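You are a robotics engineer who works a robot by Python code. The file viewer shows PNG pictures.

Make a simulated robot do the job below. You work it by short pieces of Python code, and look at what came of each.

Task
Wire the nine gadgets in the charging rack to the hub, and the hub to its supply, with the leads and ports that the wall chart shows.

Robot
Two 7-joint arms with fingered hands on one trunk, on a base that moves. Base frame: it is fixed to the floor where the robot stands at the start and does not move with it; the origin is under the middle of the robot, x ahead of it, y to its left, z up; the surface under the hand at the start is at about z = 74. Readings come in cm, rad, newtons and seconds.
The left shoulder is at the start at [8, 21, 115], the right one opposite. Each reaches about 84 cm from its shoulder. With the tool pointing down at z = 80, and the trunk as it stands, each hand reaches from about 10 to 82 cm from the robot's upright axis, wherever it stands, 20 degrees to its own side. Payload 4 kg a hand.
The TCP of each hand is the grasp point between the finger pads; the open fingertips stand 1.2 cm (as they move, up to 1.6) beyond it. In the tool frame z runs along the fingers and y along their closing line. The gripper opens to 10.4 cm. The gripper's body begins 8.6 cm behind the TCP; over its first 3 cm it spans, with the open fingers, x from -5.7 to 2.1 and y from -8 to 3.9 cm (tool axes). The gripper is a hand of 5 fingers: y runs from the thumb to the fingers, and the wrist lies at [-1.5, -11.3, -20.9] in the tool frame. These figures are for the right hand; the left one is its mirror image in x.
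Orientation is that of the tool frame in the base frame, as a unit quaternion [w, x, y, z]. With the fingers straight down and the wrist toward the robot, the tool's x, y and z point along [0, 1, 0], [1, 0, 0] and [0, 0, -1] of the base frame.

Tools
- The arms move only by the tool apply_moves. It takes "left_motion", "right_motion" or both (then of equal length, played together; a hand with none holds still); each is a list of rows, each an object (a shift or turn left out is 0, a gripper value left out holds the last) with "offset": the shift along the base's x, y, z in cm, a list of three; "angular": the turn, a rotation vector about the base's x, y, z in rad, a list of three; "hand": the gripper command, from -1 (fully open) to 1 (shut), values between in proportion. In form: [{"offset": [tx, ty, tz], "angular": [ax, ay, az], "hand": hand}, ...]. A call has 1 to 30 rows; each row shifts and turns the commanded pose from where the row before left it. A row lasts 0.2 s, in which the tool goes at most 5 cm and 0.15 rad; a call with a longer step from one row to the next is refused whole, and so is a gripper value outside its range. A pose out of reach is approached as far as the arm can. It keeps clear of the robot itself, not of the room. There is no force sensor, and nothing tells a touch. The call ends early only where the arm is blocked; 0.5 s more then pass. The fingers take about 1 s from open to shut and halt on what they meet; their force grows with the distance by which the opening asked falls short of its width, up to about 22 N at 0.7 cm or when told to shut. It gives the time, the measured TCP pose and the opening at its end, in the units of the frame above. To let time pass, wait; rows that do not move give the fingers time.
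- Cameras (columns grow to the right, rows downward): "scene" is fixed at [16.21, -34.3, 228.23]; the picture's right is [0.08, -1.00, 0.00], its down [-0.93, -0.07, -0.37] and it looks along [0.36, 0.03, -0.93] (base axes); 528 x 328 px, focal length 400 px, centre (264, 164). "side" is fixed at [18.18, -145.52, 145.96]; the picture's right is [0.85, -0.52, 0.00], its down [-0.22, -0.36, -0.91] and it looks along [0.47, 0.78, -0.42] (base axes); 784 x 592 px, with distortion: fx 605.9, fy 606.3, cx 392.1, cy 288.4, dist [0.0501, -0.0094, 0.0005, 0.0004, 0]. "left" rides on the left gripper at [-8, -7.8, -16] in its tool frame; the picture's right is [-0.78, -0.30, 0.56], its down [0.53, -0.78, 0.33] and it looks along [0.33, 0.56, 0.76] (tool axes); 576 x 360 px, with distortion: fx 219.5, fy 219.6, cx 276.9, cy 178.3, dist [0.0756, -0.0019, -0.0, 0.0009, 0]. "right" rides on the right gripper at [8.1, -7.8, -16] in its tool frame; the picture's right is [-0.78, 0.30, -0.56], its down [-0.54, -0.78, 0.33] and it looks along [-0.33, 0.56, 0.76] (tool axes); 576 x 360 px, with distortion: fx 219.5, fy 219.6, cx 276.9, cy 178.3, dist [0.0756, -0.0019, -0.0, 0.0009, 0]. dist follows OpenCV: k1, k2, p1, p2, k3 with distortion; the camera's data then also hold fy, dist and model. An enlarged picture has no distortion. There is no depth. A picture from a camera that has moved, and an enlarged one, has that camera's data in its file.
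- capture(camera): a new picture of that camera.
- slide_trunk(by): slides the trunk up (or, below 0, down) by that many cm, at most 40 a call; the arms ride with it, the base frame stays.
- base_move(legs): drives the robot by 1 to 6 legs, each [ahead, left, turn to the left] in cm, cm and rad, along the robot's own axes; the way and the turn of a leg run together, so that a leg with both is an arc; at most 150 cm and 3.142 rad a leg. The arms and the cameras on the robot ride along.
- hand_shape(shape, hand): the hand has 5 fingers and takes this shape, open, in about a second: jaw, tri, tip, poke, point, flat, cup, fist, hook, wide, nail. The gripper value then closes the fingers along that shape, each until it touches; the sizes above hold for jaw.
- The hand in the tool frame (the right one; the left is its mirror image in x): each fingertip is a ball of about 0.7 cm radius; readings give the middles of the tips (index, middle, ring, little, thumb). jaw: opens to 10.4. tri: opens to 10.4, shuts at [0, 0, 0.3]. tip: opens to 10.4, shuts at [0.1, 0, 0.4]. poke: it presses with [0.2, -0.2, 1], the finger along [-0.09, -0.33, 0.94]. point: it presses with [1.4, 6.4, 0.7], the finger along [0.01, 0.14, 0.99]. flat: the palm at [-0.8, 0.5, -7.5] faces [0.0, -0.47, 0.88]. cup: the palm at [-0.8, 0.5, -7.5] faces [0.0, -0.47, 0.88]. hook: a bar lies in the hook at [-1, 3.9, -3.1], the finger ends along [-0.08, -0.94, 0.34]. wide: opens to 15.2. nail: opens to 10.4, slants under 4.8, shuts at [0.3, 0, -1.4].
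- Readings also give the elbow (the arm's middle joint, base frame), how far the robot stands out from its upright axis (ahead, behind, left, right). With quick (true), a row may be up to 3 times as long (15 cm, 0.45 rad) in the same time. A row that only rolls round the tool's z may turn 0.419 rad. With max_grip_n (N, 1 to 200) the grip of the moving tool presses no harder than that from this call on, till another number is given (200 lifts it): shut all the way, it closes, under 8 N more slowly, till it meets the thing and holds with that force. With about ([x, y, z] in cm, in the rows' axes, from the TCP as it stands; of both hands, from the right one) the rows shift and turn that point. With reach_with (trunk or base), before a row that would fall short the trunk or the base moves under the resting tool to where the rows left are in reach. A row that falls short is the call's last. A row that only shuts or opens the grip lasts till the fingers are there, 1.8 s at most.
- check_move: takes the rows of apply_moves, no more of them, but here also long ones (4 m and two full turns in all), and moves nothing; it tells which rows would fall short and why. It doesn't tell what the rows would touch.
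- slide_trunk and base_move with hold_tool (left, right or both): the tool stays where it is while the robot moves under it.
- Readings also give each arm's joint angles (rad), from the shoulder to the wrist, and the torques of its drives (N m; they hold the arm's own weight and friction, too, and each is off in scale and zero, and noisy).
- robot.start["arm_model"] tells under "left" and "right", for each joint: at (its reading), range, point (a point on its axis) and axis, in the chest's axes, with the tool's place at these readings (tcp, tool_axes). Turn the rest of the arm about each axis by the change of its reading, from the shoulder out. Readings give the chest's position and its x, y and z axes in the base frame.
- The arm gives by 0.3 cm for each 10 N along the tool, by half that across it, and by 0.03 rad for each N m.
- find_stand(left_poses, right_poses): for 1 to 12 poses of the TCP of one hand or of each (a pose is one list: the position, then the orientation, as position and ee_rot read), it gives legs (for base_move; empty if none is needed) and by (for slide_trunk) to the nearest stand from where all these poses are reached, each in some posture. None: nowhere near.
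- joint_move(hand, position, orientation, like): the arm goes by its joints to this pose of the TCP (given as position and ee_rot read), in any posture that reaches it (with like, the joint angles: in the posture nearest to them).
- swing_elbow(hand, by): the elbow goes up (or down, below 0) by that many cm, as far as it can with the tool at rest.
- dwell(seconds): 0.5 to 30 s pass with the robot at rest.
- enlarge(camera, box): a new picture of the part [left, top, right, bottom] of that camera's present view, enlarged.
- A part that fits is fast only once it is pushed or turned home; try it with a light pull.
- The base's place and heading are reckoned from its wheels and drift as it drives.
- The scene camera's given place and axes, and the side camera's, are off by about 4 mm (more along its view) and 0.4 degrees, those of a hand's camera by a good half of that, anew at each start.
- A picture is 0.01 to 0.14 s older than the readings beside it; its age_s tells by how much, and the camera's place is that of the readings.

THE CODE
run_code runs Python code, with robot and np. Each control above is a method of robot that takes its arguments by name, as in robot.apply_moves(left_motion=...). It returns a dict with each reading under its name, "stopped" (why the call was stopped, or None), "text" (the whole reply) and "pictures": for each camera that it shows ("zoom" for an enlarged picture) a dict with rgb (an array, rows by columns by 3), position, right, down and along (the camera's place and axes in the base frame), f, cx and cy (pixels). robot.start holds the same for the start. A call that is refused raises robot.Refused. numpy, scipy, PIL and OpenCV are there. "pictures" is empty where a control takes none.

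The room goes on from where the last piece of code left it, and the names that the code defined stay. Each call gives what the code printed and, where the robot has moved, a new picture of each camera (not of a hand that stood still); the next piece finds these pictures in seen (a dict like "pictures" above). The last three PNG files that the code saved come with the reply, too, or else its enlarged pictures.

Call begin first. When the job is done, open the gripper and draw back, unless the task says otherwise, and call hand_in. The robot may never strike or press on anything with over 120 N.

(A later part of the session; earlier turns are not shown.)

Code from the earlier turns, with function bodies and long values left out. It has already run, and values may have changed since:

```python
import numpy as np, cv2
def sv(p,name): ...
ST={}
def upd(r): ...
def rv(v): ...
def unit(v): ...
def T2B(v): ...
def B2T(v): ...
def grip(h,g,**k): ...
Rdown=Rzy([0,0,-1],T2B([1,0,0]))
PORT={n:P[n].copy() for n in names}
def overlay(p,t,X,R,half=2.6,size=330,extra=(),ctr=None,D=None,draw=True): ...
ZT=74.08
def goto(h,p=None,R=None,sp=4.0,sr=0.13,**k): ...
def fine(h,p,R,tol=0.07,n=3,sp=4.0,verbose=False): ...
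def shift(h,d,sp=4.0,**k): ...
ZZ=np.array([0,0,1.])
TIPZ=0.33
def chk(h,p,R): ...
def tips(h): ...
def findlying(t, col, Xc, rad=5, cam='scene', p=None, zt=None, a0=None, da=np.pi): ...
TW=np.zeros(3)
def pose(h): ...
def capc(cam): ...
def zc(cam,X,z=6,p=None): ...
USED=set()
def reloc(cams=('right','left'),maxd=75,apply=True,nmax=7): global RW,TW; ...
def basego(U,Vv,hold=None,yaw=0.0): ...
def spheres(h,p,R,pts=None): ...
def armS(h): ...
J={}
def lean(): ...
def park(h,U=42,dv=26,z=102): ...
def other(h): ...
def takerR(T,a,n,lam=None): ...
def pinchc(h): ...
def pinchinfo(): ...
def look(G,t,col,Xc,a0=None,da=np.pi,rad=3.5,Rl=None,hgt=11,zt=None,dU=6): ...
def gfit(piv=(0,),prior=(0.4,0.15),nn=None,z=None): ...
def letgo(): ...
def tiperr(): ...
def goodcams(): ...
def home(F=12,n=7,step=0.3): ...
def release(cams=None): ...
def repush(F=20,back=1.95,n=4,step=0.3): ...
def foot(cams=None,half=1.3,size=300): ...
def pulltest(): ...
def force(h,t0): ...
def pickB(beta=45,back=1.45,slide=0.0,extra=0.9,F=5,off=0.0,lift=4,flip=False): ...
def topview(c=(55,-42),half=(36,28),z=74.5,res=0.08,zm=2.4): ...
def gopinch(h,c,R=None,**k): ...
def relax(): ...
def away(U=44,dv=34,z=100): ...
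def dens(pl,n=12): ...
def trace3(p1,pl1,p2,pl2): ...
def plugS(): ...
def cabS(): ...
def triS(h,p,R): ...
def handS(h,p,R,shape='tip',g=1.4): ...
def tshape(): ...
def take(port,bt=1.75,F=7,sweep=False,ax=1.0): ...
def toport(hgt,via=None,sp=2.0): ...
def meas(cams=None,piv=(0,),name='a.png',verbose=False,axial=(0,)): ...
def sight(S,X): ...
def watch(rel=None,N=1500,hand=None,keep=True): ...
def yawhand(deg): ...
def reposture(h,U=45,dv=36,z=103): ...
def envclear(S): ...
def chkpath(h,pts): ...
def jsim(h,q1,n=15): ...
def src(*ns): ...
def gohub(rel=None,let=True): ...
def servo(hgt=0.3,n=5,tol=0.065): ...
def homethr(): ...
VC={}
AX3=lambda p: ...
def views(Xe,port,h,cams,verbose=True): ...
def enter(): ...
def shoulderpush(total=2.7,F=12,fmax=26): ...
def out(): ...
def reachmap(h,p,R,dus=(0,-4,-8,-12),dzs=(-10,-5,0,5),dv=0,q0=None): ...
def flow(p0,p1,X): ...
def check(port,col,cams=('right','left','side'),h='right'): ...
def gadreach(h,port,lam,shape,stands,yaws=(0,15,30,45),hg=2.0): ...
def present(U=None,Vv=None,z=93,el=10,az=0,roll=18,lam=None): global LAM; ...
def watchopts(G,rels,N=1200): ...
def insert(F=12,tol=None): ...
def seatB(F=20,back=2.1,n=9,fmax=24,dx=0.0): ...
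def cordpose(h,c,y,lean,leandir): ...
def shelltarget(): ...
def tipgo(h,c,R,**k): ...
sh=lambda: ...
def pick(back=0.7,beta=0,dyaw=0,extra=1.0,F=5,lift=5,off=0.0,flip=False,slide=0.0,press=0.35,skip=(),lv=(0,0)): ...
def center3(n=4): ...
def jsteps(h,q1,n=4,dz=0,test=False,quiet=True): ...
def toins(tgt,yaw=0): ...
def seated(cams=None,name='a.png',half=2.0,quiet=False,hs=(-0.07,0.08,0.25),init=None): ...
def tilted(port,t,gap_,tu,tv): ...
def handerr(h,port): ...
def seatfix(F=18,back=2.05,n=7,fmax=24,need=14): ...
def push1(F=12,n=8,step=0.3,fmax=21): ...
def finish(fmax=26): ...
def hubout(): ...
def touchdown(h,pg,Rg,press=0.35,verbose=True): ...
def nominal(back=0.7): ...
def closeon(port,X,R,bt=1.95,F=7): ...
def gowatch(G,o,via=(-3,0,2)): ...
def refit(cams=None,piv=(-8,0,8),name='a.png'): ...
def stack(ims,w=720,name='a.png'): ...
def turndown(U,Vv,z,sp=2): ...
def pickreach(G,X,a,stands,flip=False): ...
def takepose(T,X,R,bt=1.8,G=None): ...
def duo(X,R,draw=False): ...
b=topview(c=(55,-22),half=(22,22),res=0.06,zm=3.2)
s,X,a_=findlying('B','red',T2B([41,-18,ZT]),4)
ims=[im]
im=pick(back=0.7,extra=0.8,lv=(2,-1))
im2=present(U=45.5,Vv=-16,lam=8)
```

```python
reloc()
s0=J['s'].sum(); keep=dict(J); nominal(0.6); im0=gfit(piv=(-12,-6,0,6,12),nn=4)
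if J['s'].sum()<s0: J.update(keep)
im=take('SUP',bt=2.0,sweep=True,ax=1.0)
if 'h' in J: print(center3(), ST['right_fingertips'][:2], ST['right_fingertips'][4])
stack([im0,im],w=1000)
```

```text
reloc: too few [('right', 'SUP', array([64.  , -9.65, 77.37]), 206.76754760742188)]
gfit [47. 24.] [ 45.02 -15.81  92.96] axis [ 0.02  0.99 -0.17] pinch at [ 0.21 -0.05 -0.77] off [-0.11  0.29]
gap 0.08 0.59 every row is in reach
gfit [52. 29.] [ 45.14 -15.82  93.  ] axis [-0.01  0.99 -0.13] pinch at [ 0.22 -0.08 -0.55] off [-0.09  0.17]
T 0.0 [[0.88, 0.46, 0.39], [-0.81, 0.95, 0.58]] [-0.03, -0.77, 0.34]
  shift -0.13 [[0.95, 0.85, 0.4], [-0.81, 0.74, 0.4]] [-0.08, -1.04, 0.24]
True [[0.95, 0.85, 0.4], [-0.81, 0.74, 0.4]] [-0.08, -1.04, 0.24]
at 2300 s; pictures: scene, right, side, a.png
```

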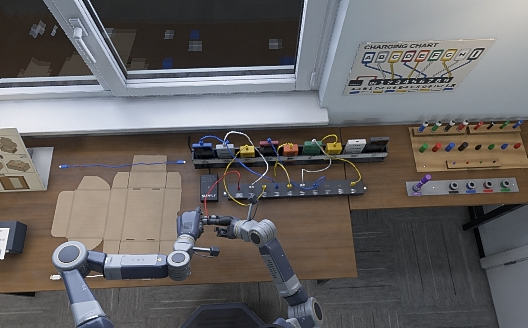

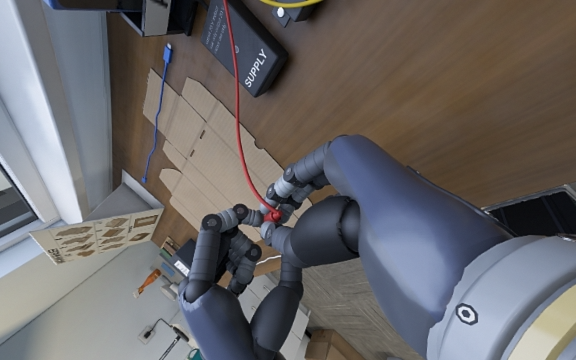

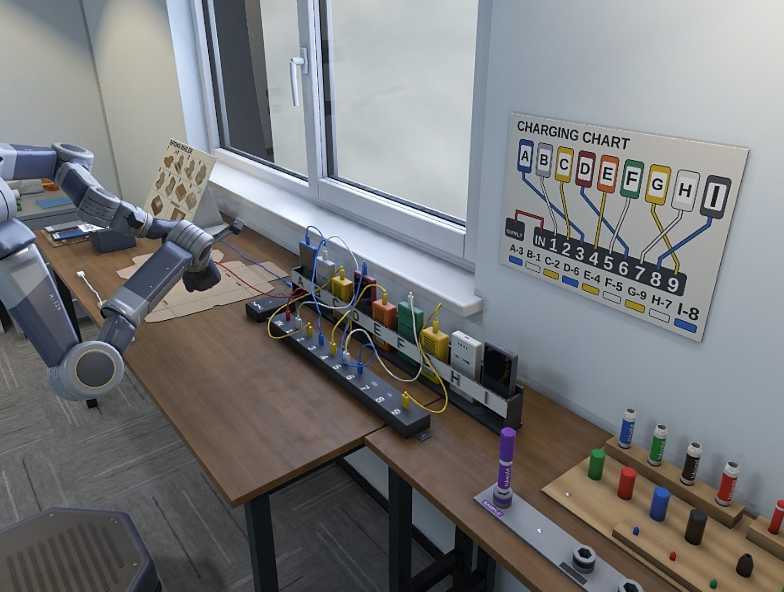

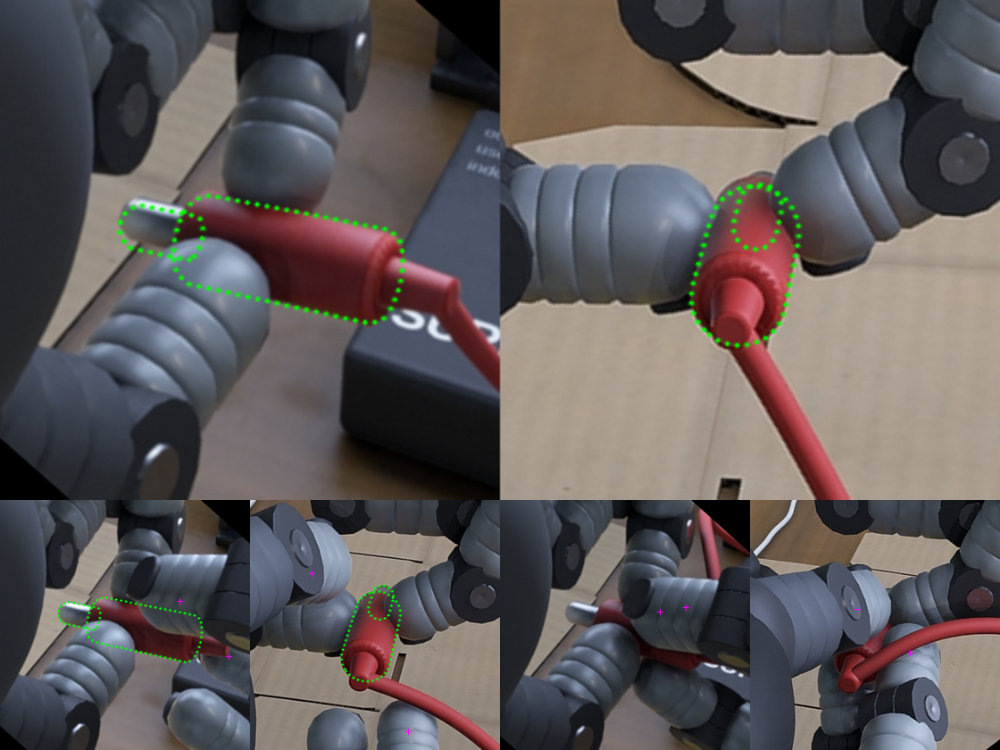

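```python
print(PORT['SUP']); letgo(); VC.clear(); J['yaw']=0; r_=refit(name=None)
if turndown(51,-16,93):
    print(toport(9,via=[-5,0,2]),toport(8),toport(3.5,sp=1)); print(ST['right_joint angles'],B2T(ST['right_elbow']),lean())
    watch(rel=[-24,20,14]); toport(2.2,sp=1); J['cams']=('right','left','side','scene'); a=meas(piv=(-8,0,8),verbose=True,name=None); pinchinfo()
    X=PORT['SUP']+[0,0,3]; stack([r_,a,np.hstack([overlay(zc(c,X,z),'B',J['X'],J['R'],half=8,size=380,draw=False,ctr=X) for c,z in(('right',2),('left',2.5),('side',6))])],w=1000)
```

```text
[64.1  -9.35 77.37]
T open 0.24
refit [33. 48. 26.] [-0.12 -0.01 -2.09] 0.17 [[0.95, 0.85, 0.4], [-0.76, 0.85, 0.39]] [-0.08, -1.04, 0.24]
[0.339, 1.257, -1.45, 1.599, 0.679, -1.354, 1.3] [ 31.16 -49.98 109.2 ]
True True True
[0.166, 1.203, -1.449, 0.988, 0.728, -0.963, 1.049] [ 32.09 -45.36 107.67] 8.0
watch cam at [-23.25  19.17  15.35] [ 16.82  30.2  107.77]
  right [('SUP', [0.08, 0.36, -0.07], 169)]
  left [('SUP', [0.19, 0.24, -0.02], 157)]
[32. 56. 54.  0.] [] lean 8.5 tip-port [0.07 0.68 2.46] tilt(U,V) [-0.8  3.2] yaw 
tips tool [0.95, 0.85, 0.4] [-0.09, -0.88, 0.33] in plug [ 0.6   0.64 -1.94] [-0.45 -1.08 -1.89]
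at 2317 s; pictures: scene, right, left, side, a.png
```

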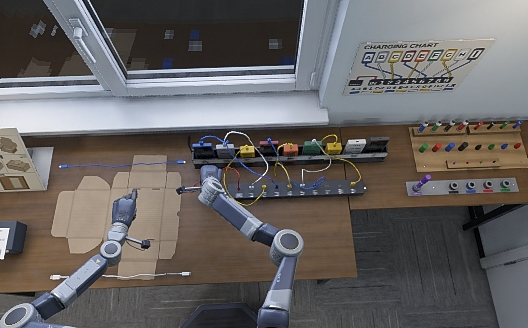

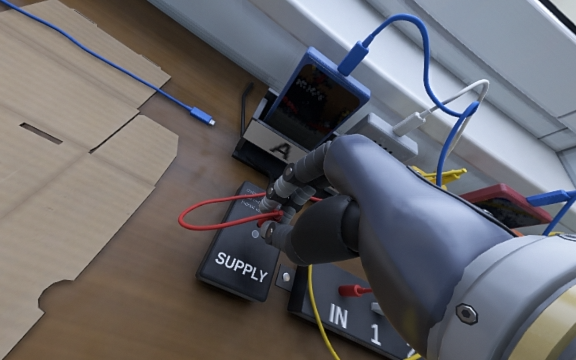

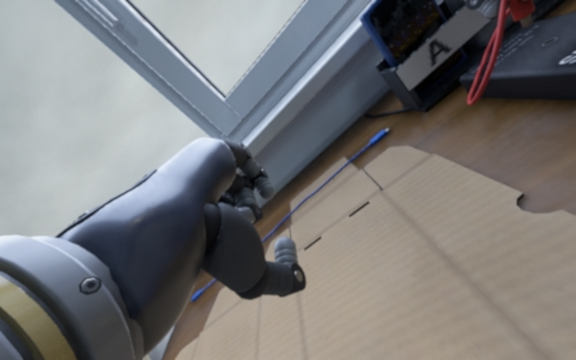

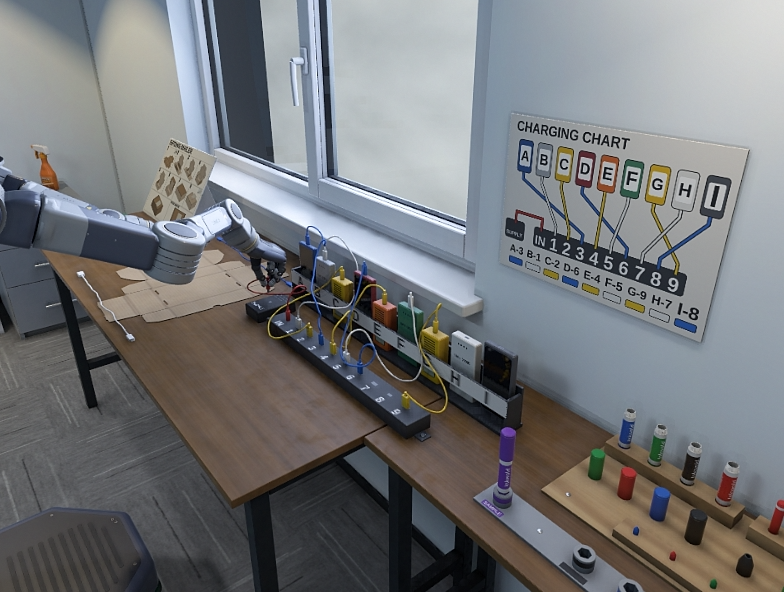

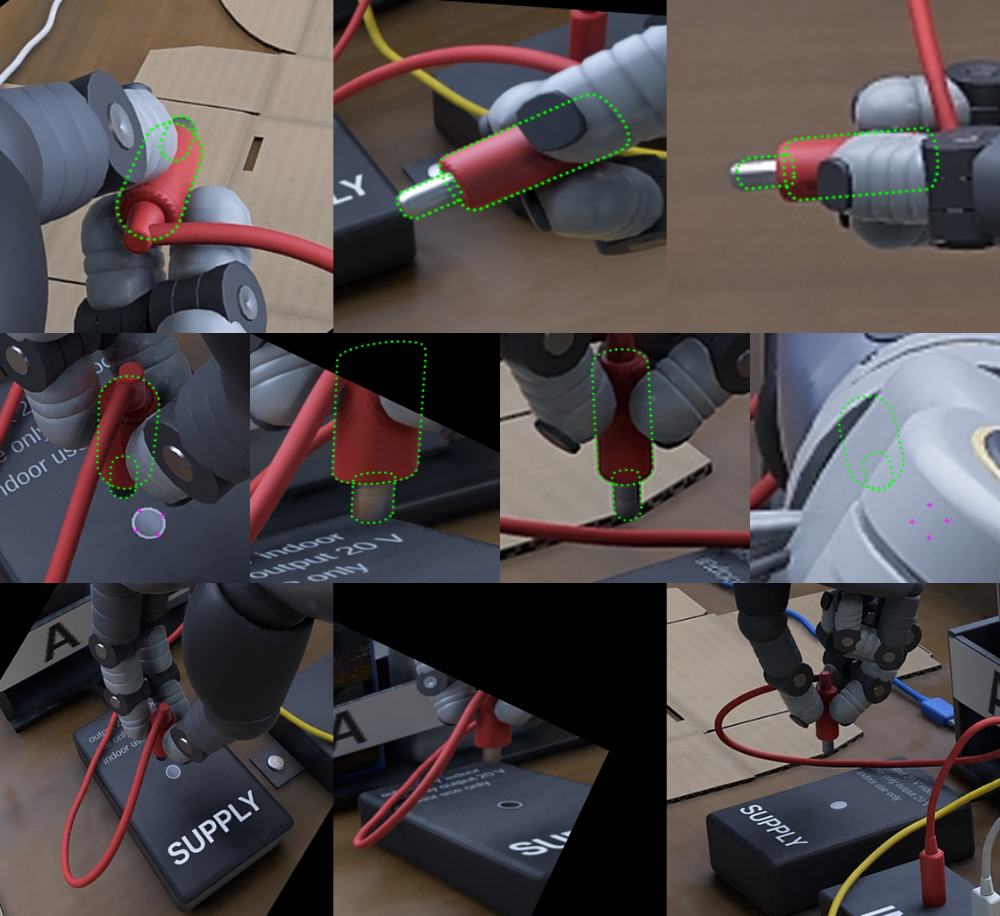

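```python
def aim(G,X,deg):
    c=capc(G); d=unit(X-c['position']); ax=unit(np.cross(c['along'],d)); Q=rv(ax*np.radians(deg)); p,R=pose(G); pn=c['position']+Q@(p-c['position'])
    S=spheres(G,pn,Q@R); g=min(np.linalg.norm(a-b)-r1-r2 for a,r1 in S for b,r2 in armS(other(G))); ck=chk(G,pn,Q@R); print('aim',B2T(pn),round(envclear(S),1),round(g,1),ck)
    if envclear(S)>2 and g>2 and ck.startswith('every'): goto(G,pn,Q@R,sp=2,sr=0.08); VC.clear(); return True
    return False
aim('left',PORT['SUP']+[0,0,2],11)
J['cams']=('right','left','side'); meas(verbose=True)
ok=insert(F=10)
```

```text
aim [56.1   5.54 83.29] 3.8 15.3 every row is in reach
  right [('SUP', [0.07, 0.38, -0.07], 175)]
  left [('SUP', [0.22, 0.31, -0.06], 147)]
[32. 47. 56.] [] lean 8.5 tip-port [0.08 0.7  2.43] tilt(U,V) [-0.9  3.4] yaw 
[24. 60. 62.] ['nocorr'] lean 5.3 tip-port [-0.04  0.17  0.38] tilt(U,V) [-0.   0.5] yaw 
[30. 60. 58.] ['nocorr'] lean 5.2 tip-port [-0.06 -0.01  0.37] tilt(U,V) [0.2 0.1] yaw 
[21. 46. 35.] ['nocorr'] lean 5.2 tip-port [-0.02 -0.02 -0.11] tilt(U,V) [-0.2 -0.1] yaw 
[20. 43. 36.] ['nocorr'] lean 5.2 tip-port [ 0.01  0.01 -0.11] tilt(U,V) [-0.2 -1.4] yaw 
[22. 37. 31.] ['nocorr'] lean 5.2 tip-port [ 0.01 -0.01 -0.23] tilt(U,V) [-2.7  0.2] yaw 
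   gap 0.69 f [-0.7  1.6 -5.2] pinch [-0.47 -0.2  -1.63]
[ 2. 36. 31.] ['nocorr'] lean 5.2 tip-port [ 0.01  0.07 -0.36] tilt(U,V) [-7.2 -2.7] yaw 
   gap 0.56 f [ 2.6  2.1 -7.7] pinch [-0.5  -0.58 -1.58]
[12. 33. 22.] ['nocorr'] lean 5.4 tip-port [-0.02 -0.01 -0.35] tilt(U,V) [-5.4 -1.8] yaw 
   gap 0.57 f [-2.1 -0.5 -5.5] pinch [-0.25 -0.69 -1.38]
[10. 28. 22.] ['nocorr'] lean 5.3 tip-port [ 0.05  0.14 -0.52] tilt(U,V) [-3.6 -1.4] yaw 
   gap 0.4 f [-0.7 -0.6 -7.7] pinch [-0.24 -0.97 -1.43]
[11. 25.  9.] ['nocorr'] lean 5.5 tip-port [ 0.04  0.11 -0.59] tilt(U,V) [-2.5 -1.2] yaw 
   gap 0.33 f [  2.9  -0.1 -11.5] pinch [-0.33 -0.98 -1.26]
[ 9. 30.  0.] ['nocorr'] lean 5.4 tip-port [ 0.14  1.16 -0.22] tilt(U,V) [ 6.9 19.9] yaw 
   gap 0.7 f [  4.6   1.8 -11.1] pinch [-0.72 -1.01 -1.05]
insert False
at 2327 s; pictures: scene, right, left, side, a.png
```

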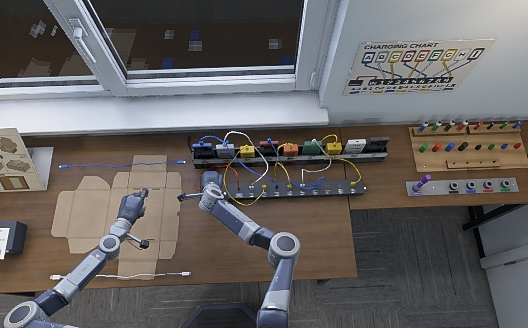

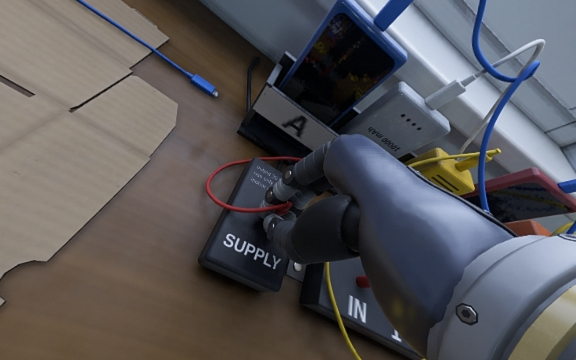

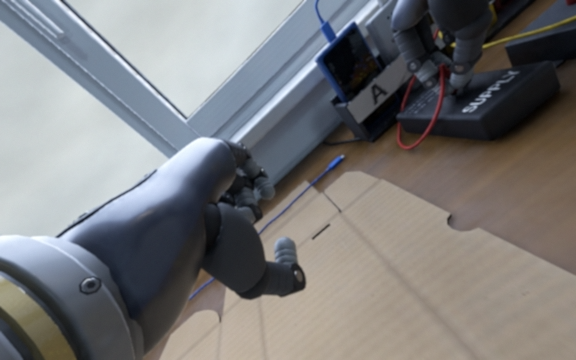

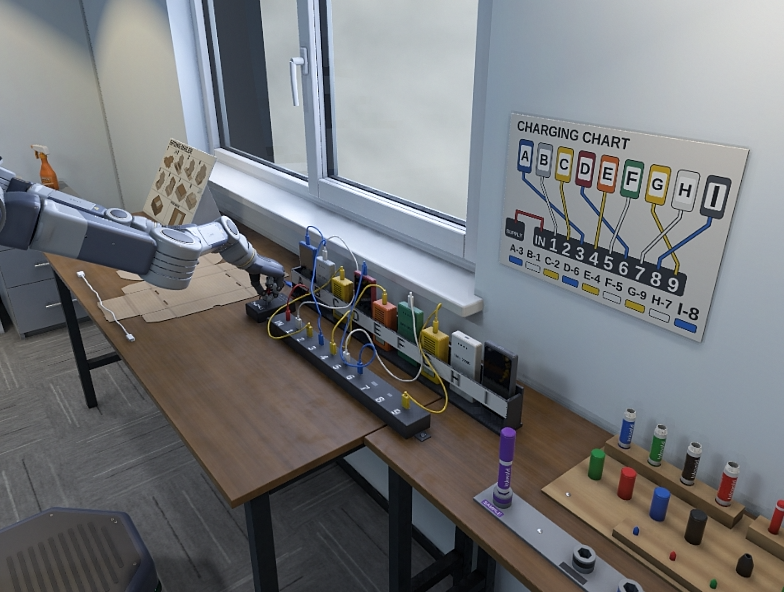

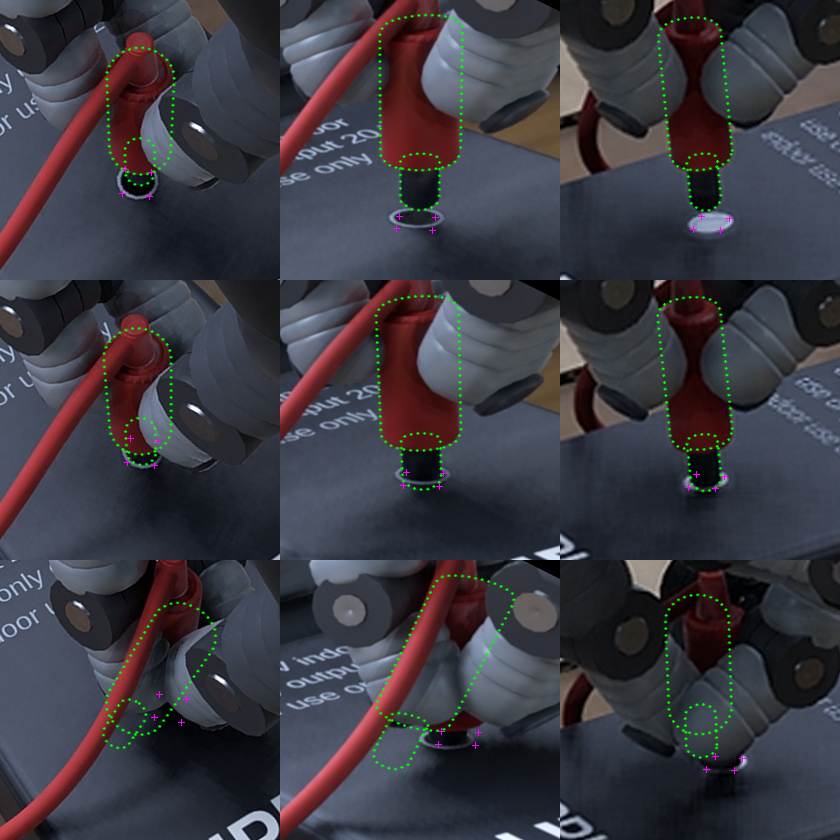

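```python
h='right'; print(ST['right_fingertips'], B2T(pinchc(h)-PORT['SUP'])); f=force(h,J['t0']); print(f)
shift(h,[0,0,0.2]); grip(h,0.55); shift(h,[0,0,1.0],sp=0.5); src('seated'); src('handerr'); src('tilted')
im=seated(name='a.png',init=[tilted('SUP',0.3,0,0)] if False else None) if False else None
```

```text
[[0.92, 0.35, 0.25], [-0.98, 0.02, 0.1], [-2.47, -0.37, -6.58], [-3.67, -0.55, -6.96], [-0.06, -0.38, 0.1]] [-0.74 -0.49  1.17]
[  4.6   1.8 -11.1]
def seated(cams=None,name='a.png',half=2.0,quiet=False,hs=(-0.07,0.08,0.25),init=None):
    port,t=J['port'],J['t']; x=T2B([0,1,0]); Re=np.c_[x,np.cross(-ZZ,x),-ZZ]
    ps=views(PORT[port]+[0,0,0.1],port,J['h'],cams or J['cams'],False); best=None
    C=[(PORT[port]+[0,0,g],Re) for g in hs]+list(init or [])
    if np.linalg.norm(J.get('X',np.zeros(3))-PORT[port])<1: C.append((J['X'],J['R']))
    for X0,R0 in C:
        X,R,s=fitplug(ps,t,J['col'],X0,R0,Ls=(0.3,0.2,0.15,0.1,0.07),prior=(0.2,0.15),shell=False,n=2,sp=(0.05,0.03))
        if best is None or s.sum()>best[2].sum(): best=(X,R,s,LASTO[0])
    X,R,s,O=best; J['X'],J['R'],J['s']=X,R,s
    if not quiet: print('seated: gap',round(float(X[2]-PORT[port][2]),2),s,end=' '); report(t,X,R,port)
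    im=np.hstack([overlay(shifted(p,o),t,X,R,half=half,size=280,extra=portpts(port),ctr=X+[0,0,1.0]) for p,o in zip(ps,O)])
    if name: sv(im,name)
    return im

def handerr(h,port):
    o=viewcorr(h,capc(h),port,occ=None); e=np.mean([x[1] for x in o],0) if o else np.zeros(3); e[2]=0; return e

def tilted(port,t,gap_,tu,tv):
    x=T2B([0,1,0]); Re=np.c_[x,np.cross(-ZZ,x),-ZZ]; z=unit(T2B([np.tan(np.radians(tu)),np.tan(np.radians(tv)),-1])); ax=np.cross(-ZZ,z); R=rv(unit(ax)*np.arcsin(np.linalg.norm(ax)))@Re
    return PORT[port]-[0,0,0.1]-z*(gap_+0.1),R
at 2329 s; pictures: scene, right, side
```

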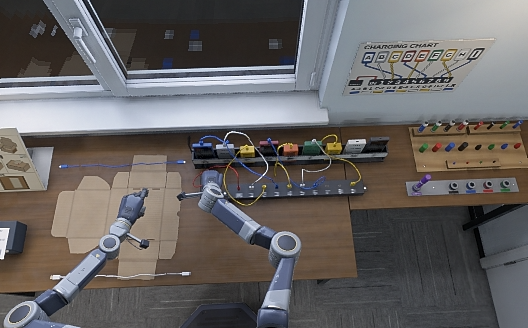

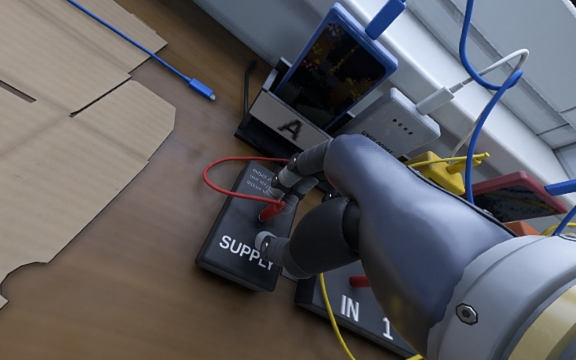

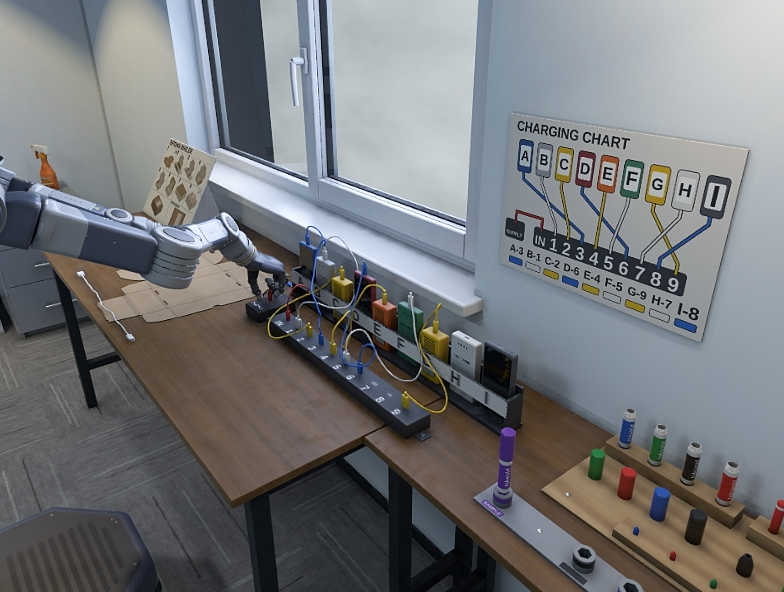

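```python
J['X']=PORT['SUP']+[0,0,5]
im=seated(name='a.png',half=2.4,hs=(0.0,0.3,0.5),init=[tilted('SUP','B',0.35,a,b) for a,b in((8,0),(-8,0),(0,8),(0,-8))]); print(B2T(pinchc('right')-PORT['SUP']),B2T(handerr('right','SUP')),ST['right_fingertips'])
```

```text
seated: gap 0.36 [41. 48. 62.] tip-port [ 0.01  0.05 -0.55] tilt(U,V) [-4.  -0.2] yaw 
[-0.72 -0.64  1.97] [0. 0. 0.] [[0.91, 1.89, 0.37], [-0.95, 1.86, 0.42], [-2.48, -0.68, -5.48], [-3.54, -0.74, -6.12], [0.06, -1.99, 0.25]]
at 2329 s; pictures: a.png
```

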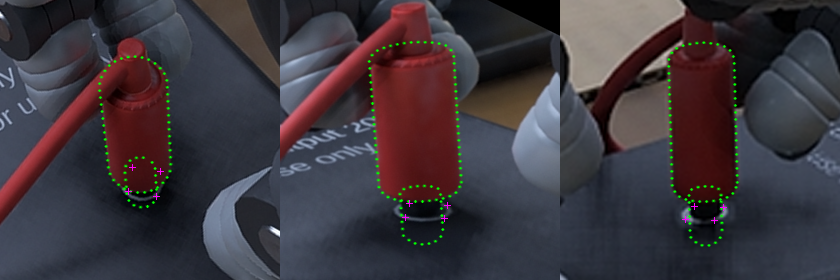

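```python
h='right'; X,R=J['X'].copy(),J['R'].copy(); e=T2B([0.08,0.37,0]); p1,R1=pose(h)
tgt=X-2.15*R[:,2]-e-R1@[0,0.1,0.35]; print(B2T(tgt-p1)); fine(h,tgt,R1,n=2,sp=0.5)
J['t0']=np.array(ST[h+'_joint torques']); a=seated(name=None,half=2.4,hs=(0.3,))
grip(h,1.0,max_grip_n=6); upd(robot.dwell(seconds=0.5)); print(ST['right_fingertips'][:2],ST['right_fingertips'][4],force(h,J['t0']))
b=seated(name=None,half=2.4,hs=(0.3,)); stack([a,b],w=840)
```

```text
[0.76 0.33 0.56]
seated: gap 0.37 [40. 49. 60.] tip-port [ 0.03  0.05 -0.55] tilt(U,V) [-3.2 -0.4] yaw 
[[0.9, 0.05, 0.43], [-0.79, 0.9, 0.39]] [-0.04, -1.24, 0.31] [ 2.9  1.8 -0.6]
seated: gap 0.47 [ 4. 27. 33.] tip-port [-0.06  0.02 -0.45] tilt(U,V) [-3.   1.2] yaw
at 2333 s; pictures: scene, right, side, a.png
```

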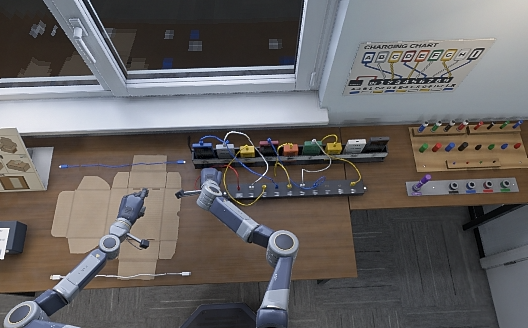

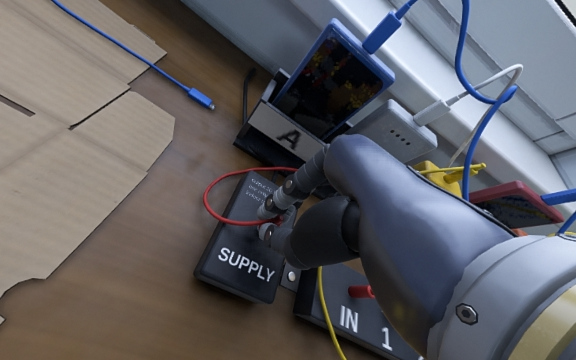

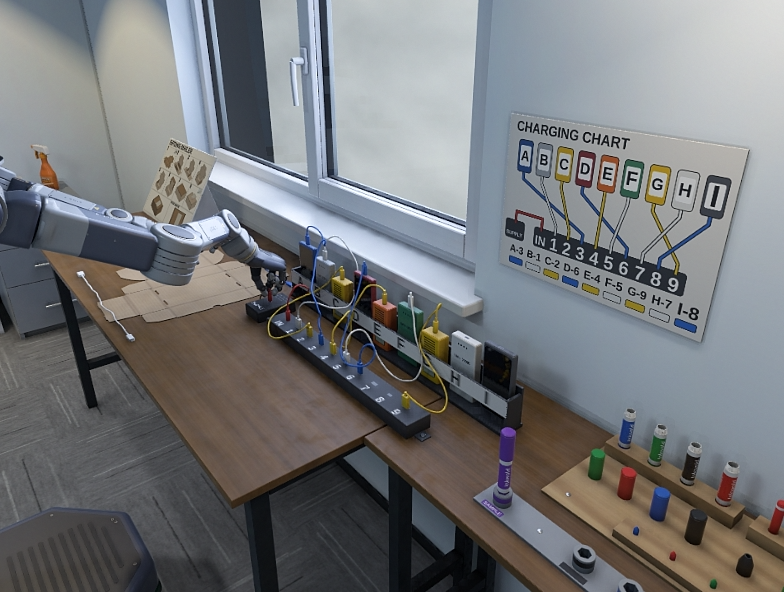

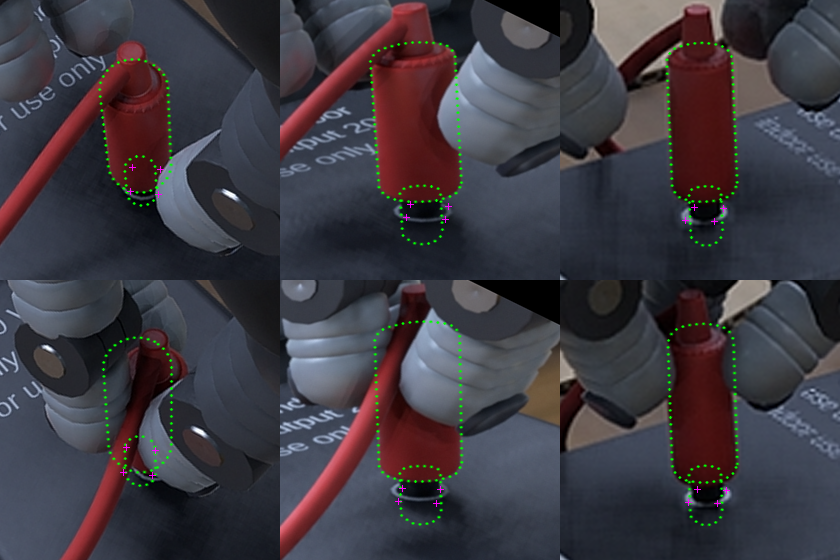

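```python
for i in range(3):
    f=np.array(ST[h+'_fingertips']); d=f[1,1]-f[0,1]; ym=(f[4,1]+1.0)
    if abs(d)<0.3 and abs(ym)<0.2: break
    grip(h,0.55); R1=pose(h)[1]; s=np.sign(f[1,0]-f[0,0])*np.clip(d*0.27,-0.35,0.35); fine(h,pose(h)[0]+R1[:,0]*s+R1[:,1]*ym*0.6,R1,n=2,sp=0.3)
    J['t0']=np.array(ST[h+'_joint torques']); grip(h,1.0,max_grip_n=6); upd(robot.dwell(seconds=0.5)); print(round(s,2),ST[h+'_fingertips'][:2],ST[h+'_fingertips'][4],force(h,J['t0']))
b=seated(name='a.png',half=2.4,hs=(0.3,0.45)); print(B2T(pinchc(h)-PORT['SUP']))
```

```text
-0.23 [[0.76, 0.34, 0.38], [-0.8, 0.91, 0.54]] [0.01, -1.1, 0.33] [ 1.6  0.8 -2.6]
-0.15 [[0.82, 0.65, 0.39], [-0.93, 0.43, 0.36]] [0.02, -1.04, 0.29] [ 1.5  0.9 -0.5]
seated: gap 0.43 [10. 33. 23.] tip-port [ 0.09  0.13 -0.48] tilt(U,V) [-0.6  4.7] yaw 
[ 0.07 -0.65  2.16]
at 2343 s; pictures: scene, right, side, a.png
```

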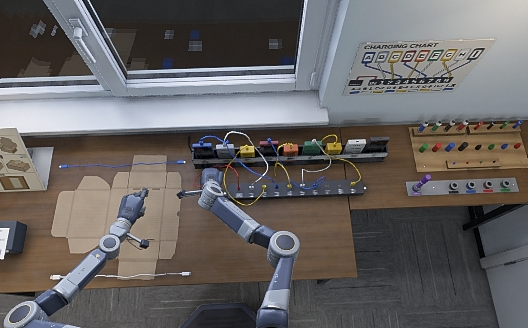

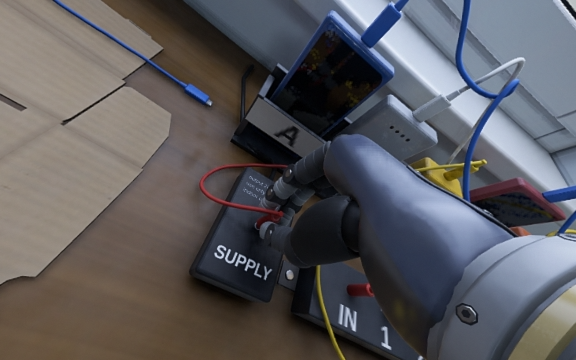

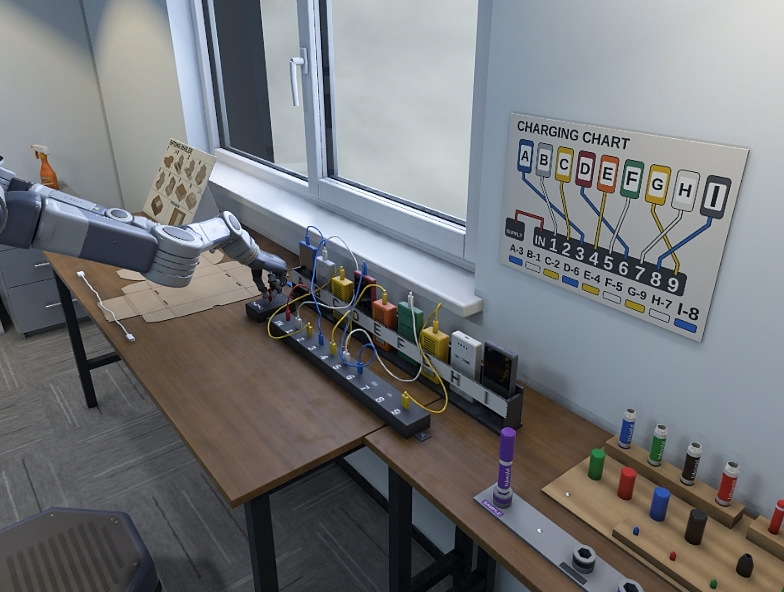

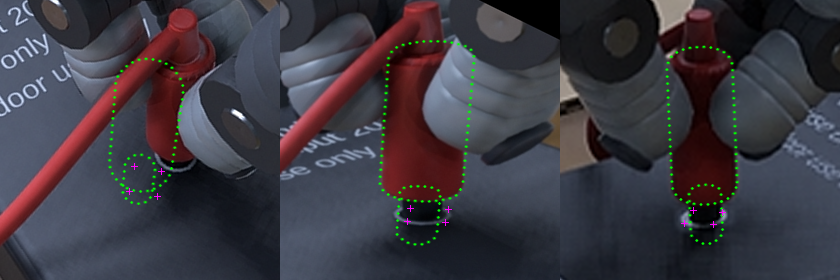

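```python
grip(h,1.0,max_grip_n=11); ims=[]
for i in range(5):
    shift(h,[0,0,-0.25],sp=0.16); f=force(h,J['t0']); im=seated(('left','side'),name=None,half=2.2,hs=(0.0,0.2,0.4),quiet=True); g=J['X'][2]-PORT['SUP'][2]; ims.append(im)
    print(round(g,2),J['s'],np.degrees(B2T(J['R'][:,2])[:2]).round(1),f,ST[h+'_fingertips'][:2],ST[h+'_fingertips'][4],round(pinchc(h)[2]-PORT['SUP'][2],2))
    ft=np.array(ST[h+'_fingertips'])
    if (g<0.05 and -f[2]>7) or -f[2]>17 or abs(ft[0,1]-ft[1,1])>0.6 or ft[4,1]>-0.65: break
stack([np.hstack(ims[-2:])],w=1120)
```

```text
0.42 [34. 26.] [-5.8  1. ] [ 2.9  1.3 -3.1] [[1.01, 0.55, 0.37], [-0.92, 0.15, 0.19]] [0.05, -0.72, 0.16] 2.26
0.43 [31. 23.] [-7.7  1.9] [ 4.1  1.9 -8. ] [[0.98, 0.42, 0.45], [-0.92, 0.15, 0.19]] [0.05, -0.72, 0.16] 2.18
0.43 [32. 23.] [-9.5  2.9] [  5.6   2.7 -11.6] [[0.98, 0.42, 0.45], [-0.92, 0.15, 0.19]] [0.05, -0.72, 0.16] 2.15
0.39 [28. 20.] [-10.1   4.3] [  2.9   2.1 -13.6] [[0.98, 0.42, 0.45], [-0.9, -0.03, 0.05]] [0.05, -0.72, 0.16] 2.1
0.43 [30. 17.] [-11.    2.4] [  6.    3.  -17.5] [[0.98, 0.42, 0.45], [-0.9, -0.03, 0.05]] [0.05, -0.72, 0.16] 2.0
at 2347 s; pictures: scene, side, a.png
```

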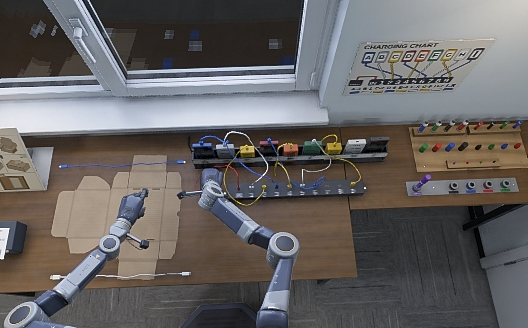

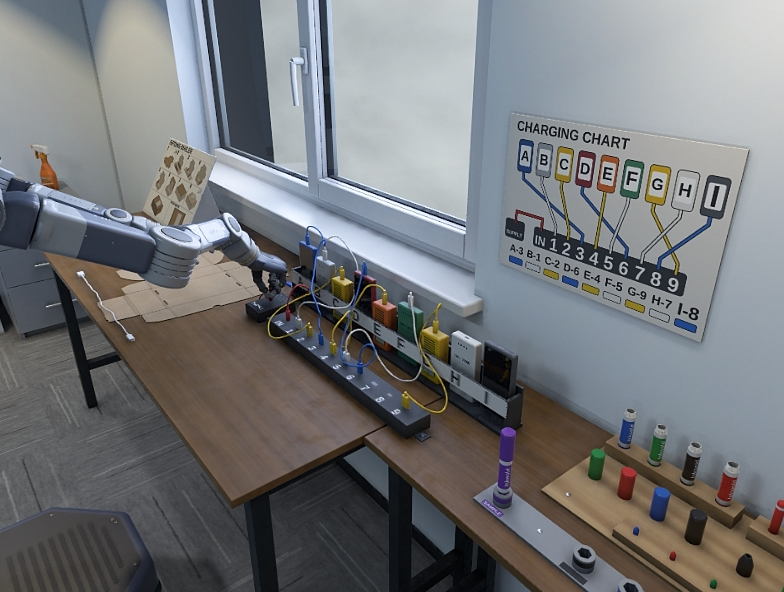

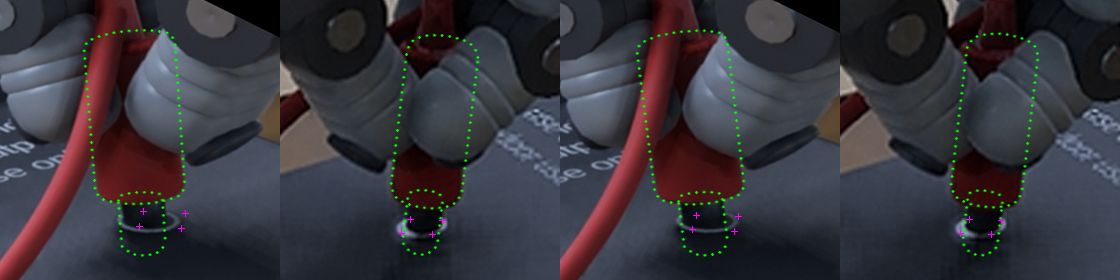

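```python
shift(h,T2B([-0.15,0,0.5]),sp=0.3); grip(h,0.52); shift(h,[0,0,1.0],sp=0.5); a=seated(('left','side'),name=None,half=2.4,hs=(0.0,0.3,0.45),init=[tilted('SUP','B',0.4,-8,0)])
P_SUP=pose(h)
shift(h,T2B([0,-0.8,2.5]),sp=1); shift(h,T2B([-1,-1,3]),sp=1.5); shift(h,T2B([-7,0,4]),sp=2)
upd(robot.hand_shape(shape='tip',hand=h)); grip(h,0.55); VC.clear()
b=seated(('right','left','side'),name=None,half=2.4,hs=(0.0,0.3,0.45)); print(B2T(handerr(h,'SUP'))); stack([a,b],w=700)
```

```text
seated: gap 0.45 [62. 67.] tip-port [ 0.04  0.05 -0.47] tilt(U,V) [-4.4 -1.4] yaw 
seated: gap 0.5 [48. 68. 73.] tip-port [-0.05 -0.09 -0.42] tilt(U,V) [-4.5 -1.3] yaw 
[0. 0. 0.]
at 2356 s; pictures: scene, right, side, a.png
```

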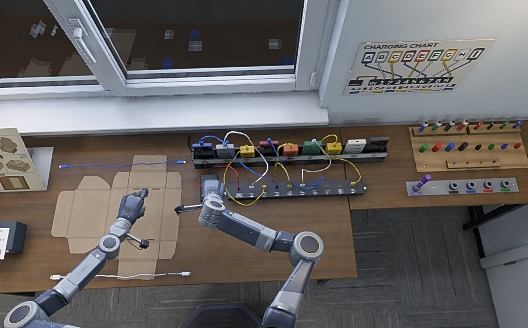

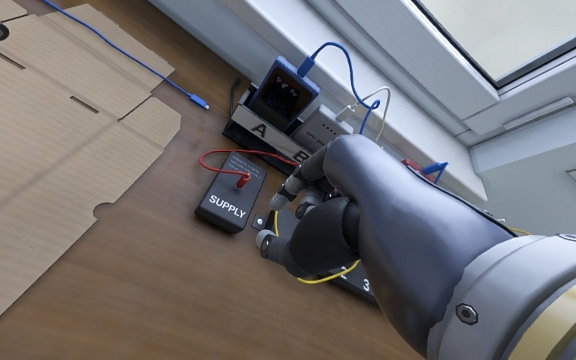

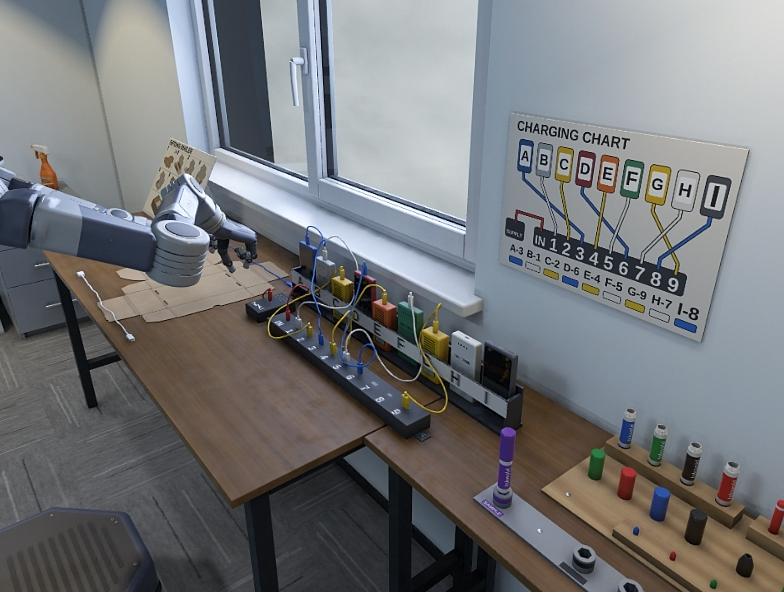

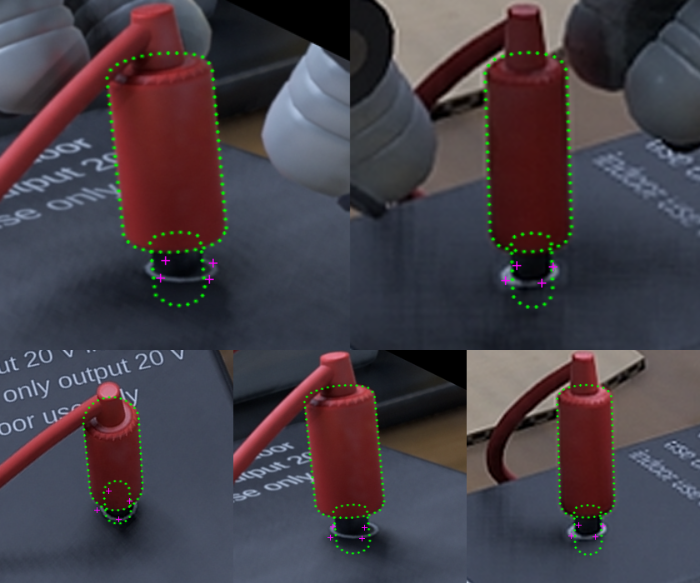

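```python
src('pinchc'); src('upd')
TW=TW+T2B([0.12,0.33,0]); upd(robot.dwell(seconds=0.5))
VC[('left','SUP')]={'p':capc('left'),'e':T2B([0.10,-0.02,-0.06]),'s':150}
b=seated(('right','left','side'),name=None,half=2.4,hs=(0.3,0.45)); X,R=J['X'].copy(),J['R'].copy()
R1=takerR('right',-ZZ,T2B([-1,0,0]),lam=np.radians(12)); tgt=X-2.0*R[:,2]-R1@[0.05,-0.05,TIPZ]
goto(h,tgt+T2B([-1,-2,6]),R1,sp=2); goto(h,tgt+T2B([0,-1.5,2.5]),R1,sp=1); fine(h,tgt,R1,n=2,sp=0.6)
b2=seated(('right','left','side'),name=None,half=2.4,hs=(0.3,0.45)); print(B2T(pinchc(h)-(J['X']-2*J['R'][:,2])),ST[h+'_fingertips'][0],ST[h+'_fingertips'][4])
c=np.hstack([overlay(zc(c_,X,z),'B',X,R,half=2.6,size=280,draw=False,extra=tips(h),ctr=X+[0,0,2]) for c_,z in(('right',4),('left',6),('side',6))]); stack([b,b2,c],w=840)
```

```text
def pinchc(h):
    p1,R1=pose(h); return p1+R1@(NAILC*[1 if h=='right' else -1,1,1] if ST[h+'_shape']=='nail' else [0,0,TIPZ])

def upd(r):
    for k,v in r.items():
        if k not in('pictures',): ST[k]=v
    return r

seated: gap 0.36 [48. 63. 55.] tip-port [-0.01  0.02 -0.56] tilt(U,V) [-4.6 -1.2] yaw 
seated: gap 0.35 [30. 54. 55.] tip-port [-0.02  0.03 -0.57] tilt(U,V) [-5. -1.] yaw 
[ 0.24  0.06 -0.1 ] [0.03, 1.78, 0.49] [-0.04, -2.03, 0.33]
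at 2361 s; pictures: scene, right, side, a.png
```

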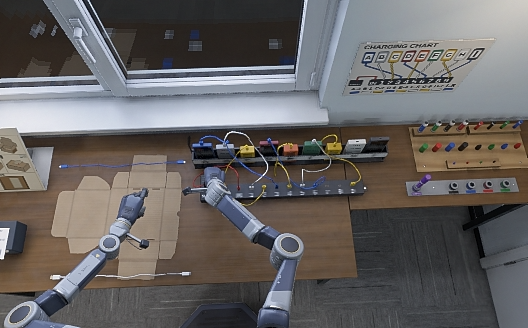

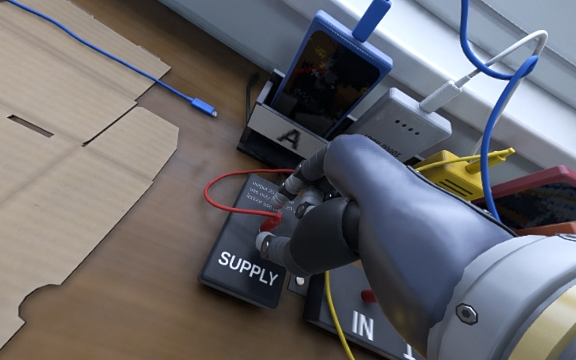

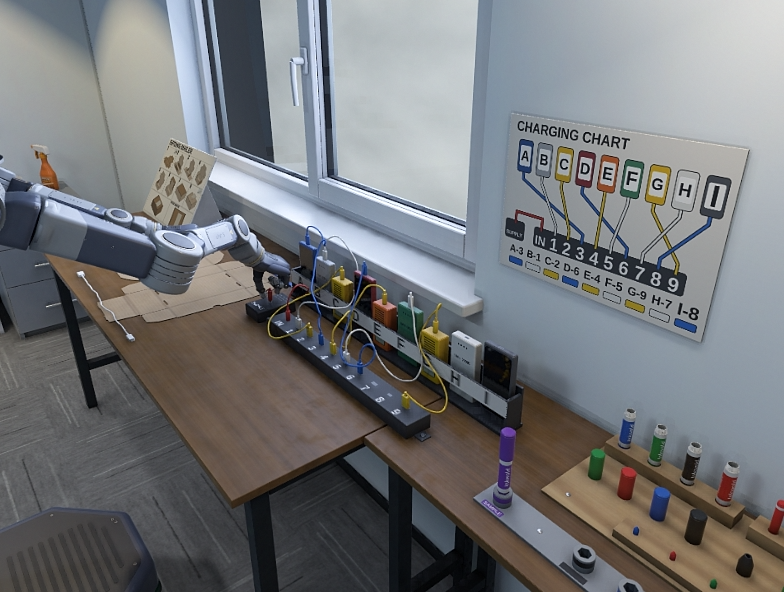

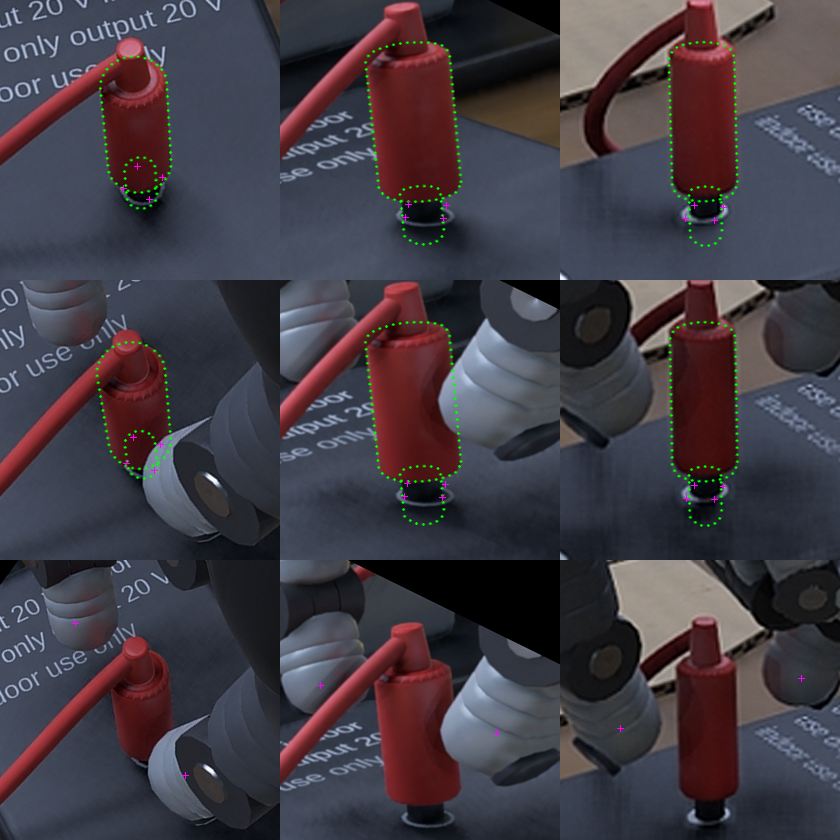

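```python
fine(h,pose(h)[0]+T2B([-0.3,-0.15,0.08]),R1,n=2,sp=0.3); J['t0']=np.array(ST[h+'_joint torques'])
grip(h,1.0,max_grip_n=6); upd(robot.dwell(seconds=0.5))
def st2(hs=(0.0,0.2,0.4)):
    im=seated(('left','side'),name=None,half=2.2,hs=hs,quiet=True); g=J['X'][2]-PORT[J['port']][2]; tl=np.degrees(B2T(J['R'][:,2])[:2]); f=force(h,J['t0'])
    print(round(g,2),J['s'],tl.round(1),f,ST[h+'_fingertips'][0],ST[h+'_fingertips'][4],B2T(pinchc(h)-PORT[J['port']])); return im,g,tl,f
im,g,tl,f=st2(); stack([im],w=700)
```

```text
0.35 [41. 39.] [-2.2 -1.4] [-1.7 -0.2  0.3] [0.15, 0.93, 0.37] [-0.01, -1.13, 0.32] [0.29 0.11 2.39]
at 2365 s; pictures: scene, right, side, a.png
```

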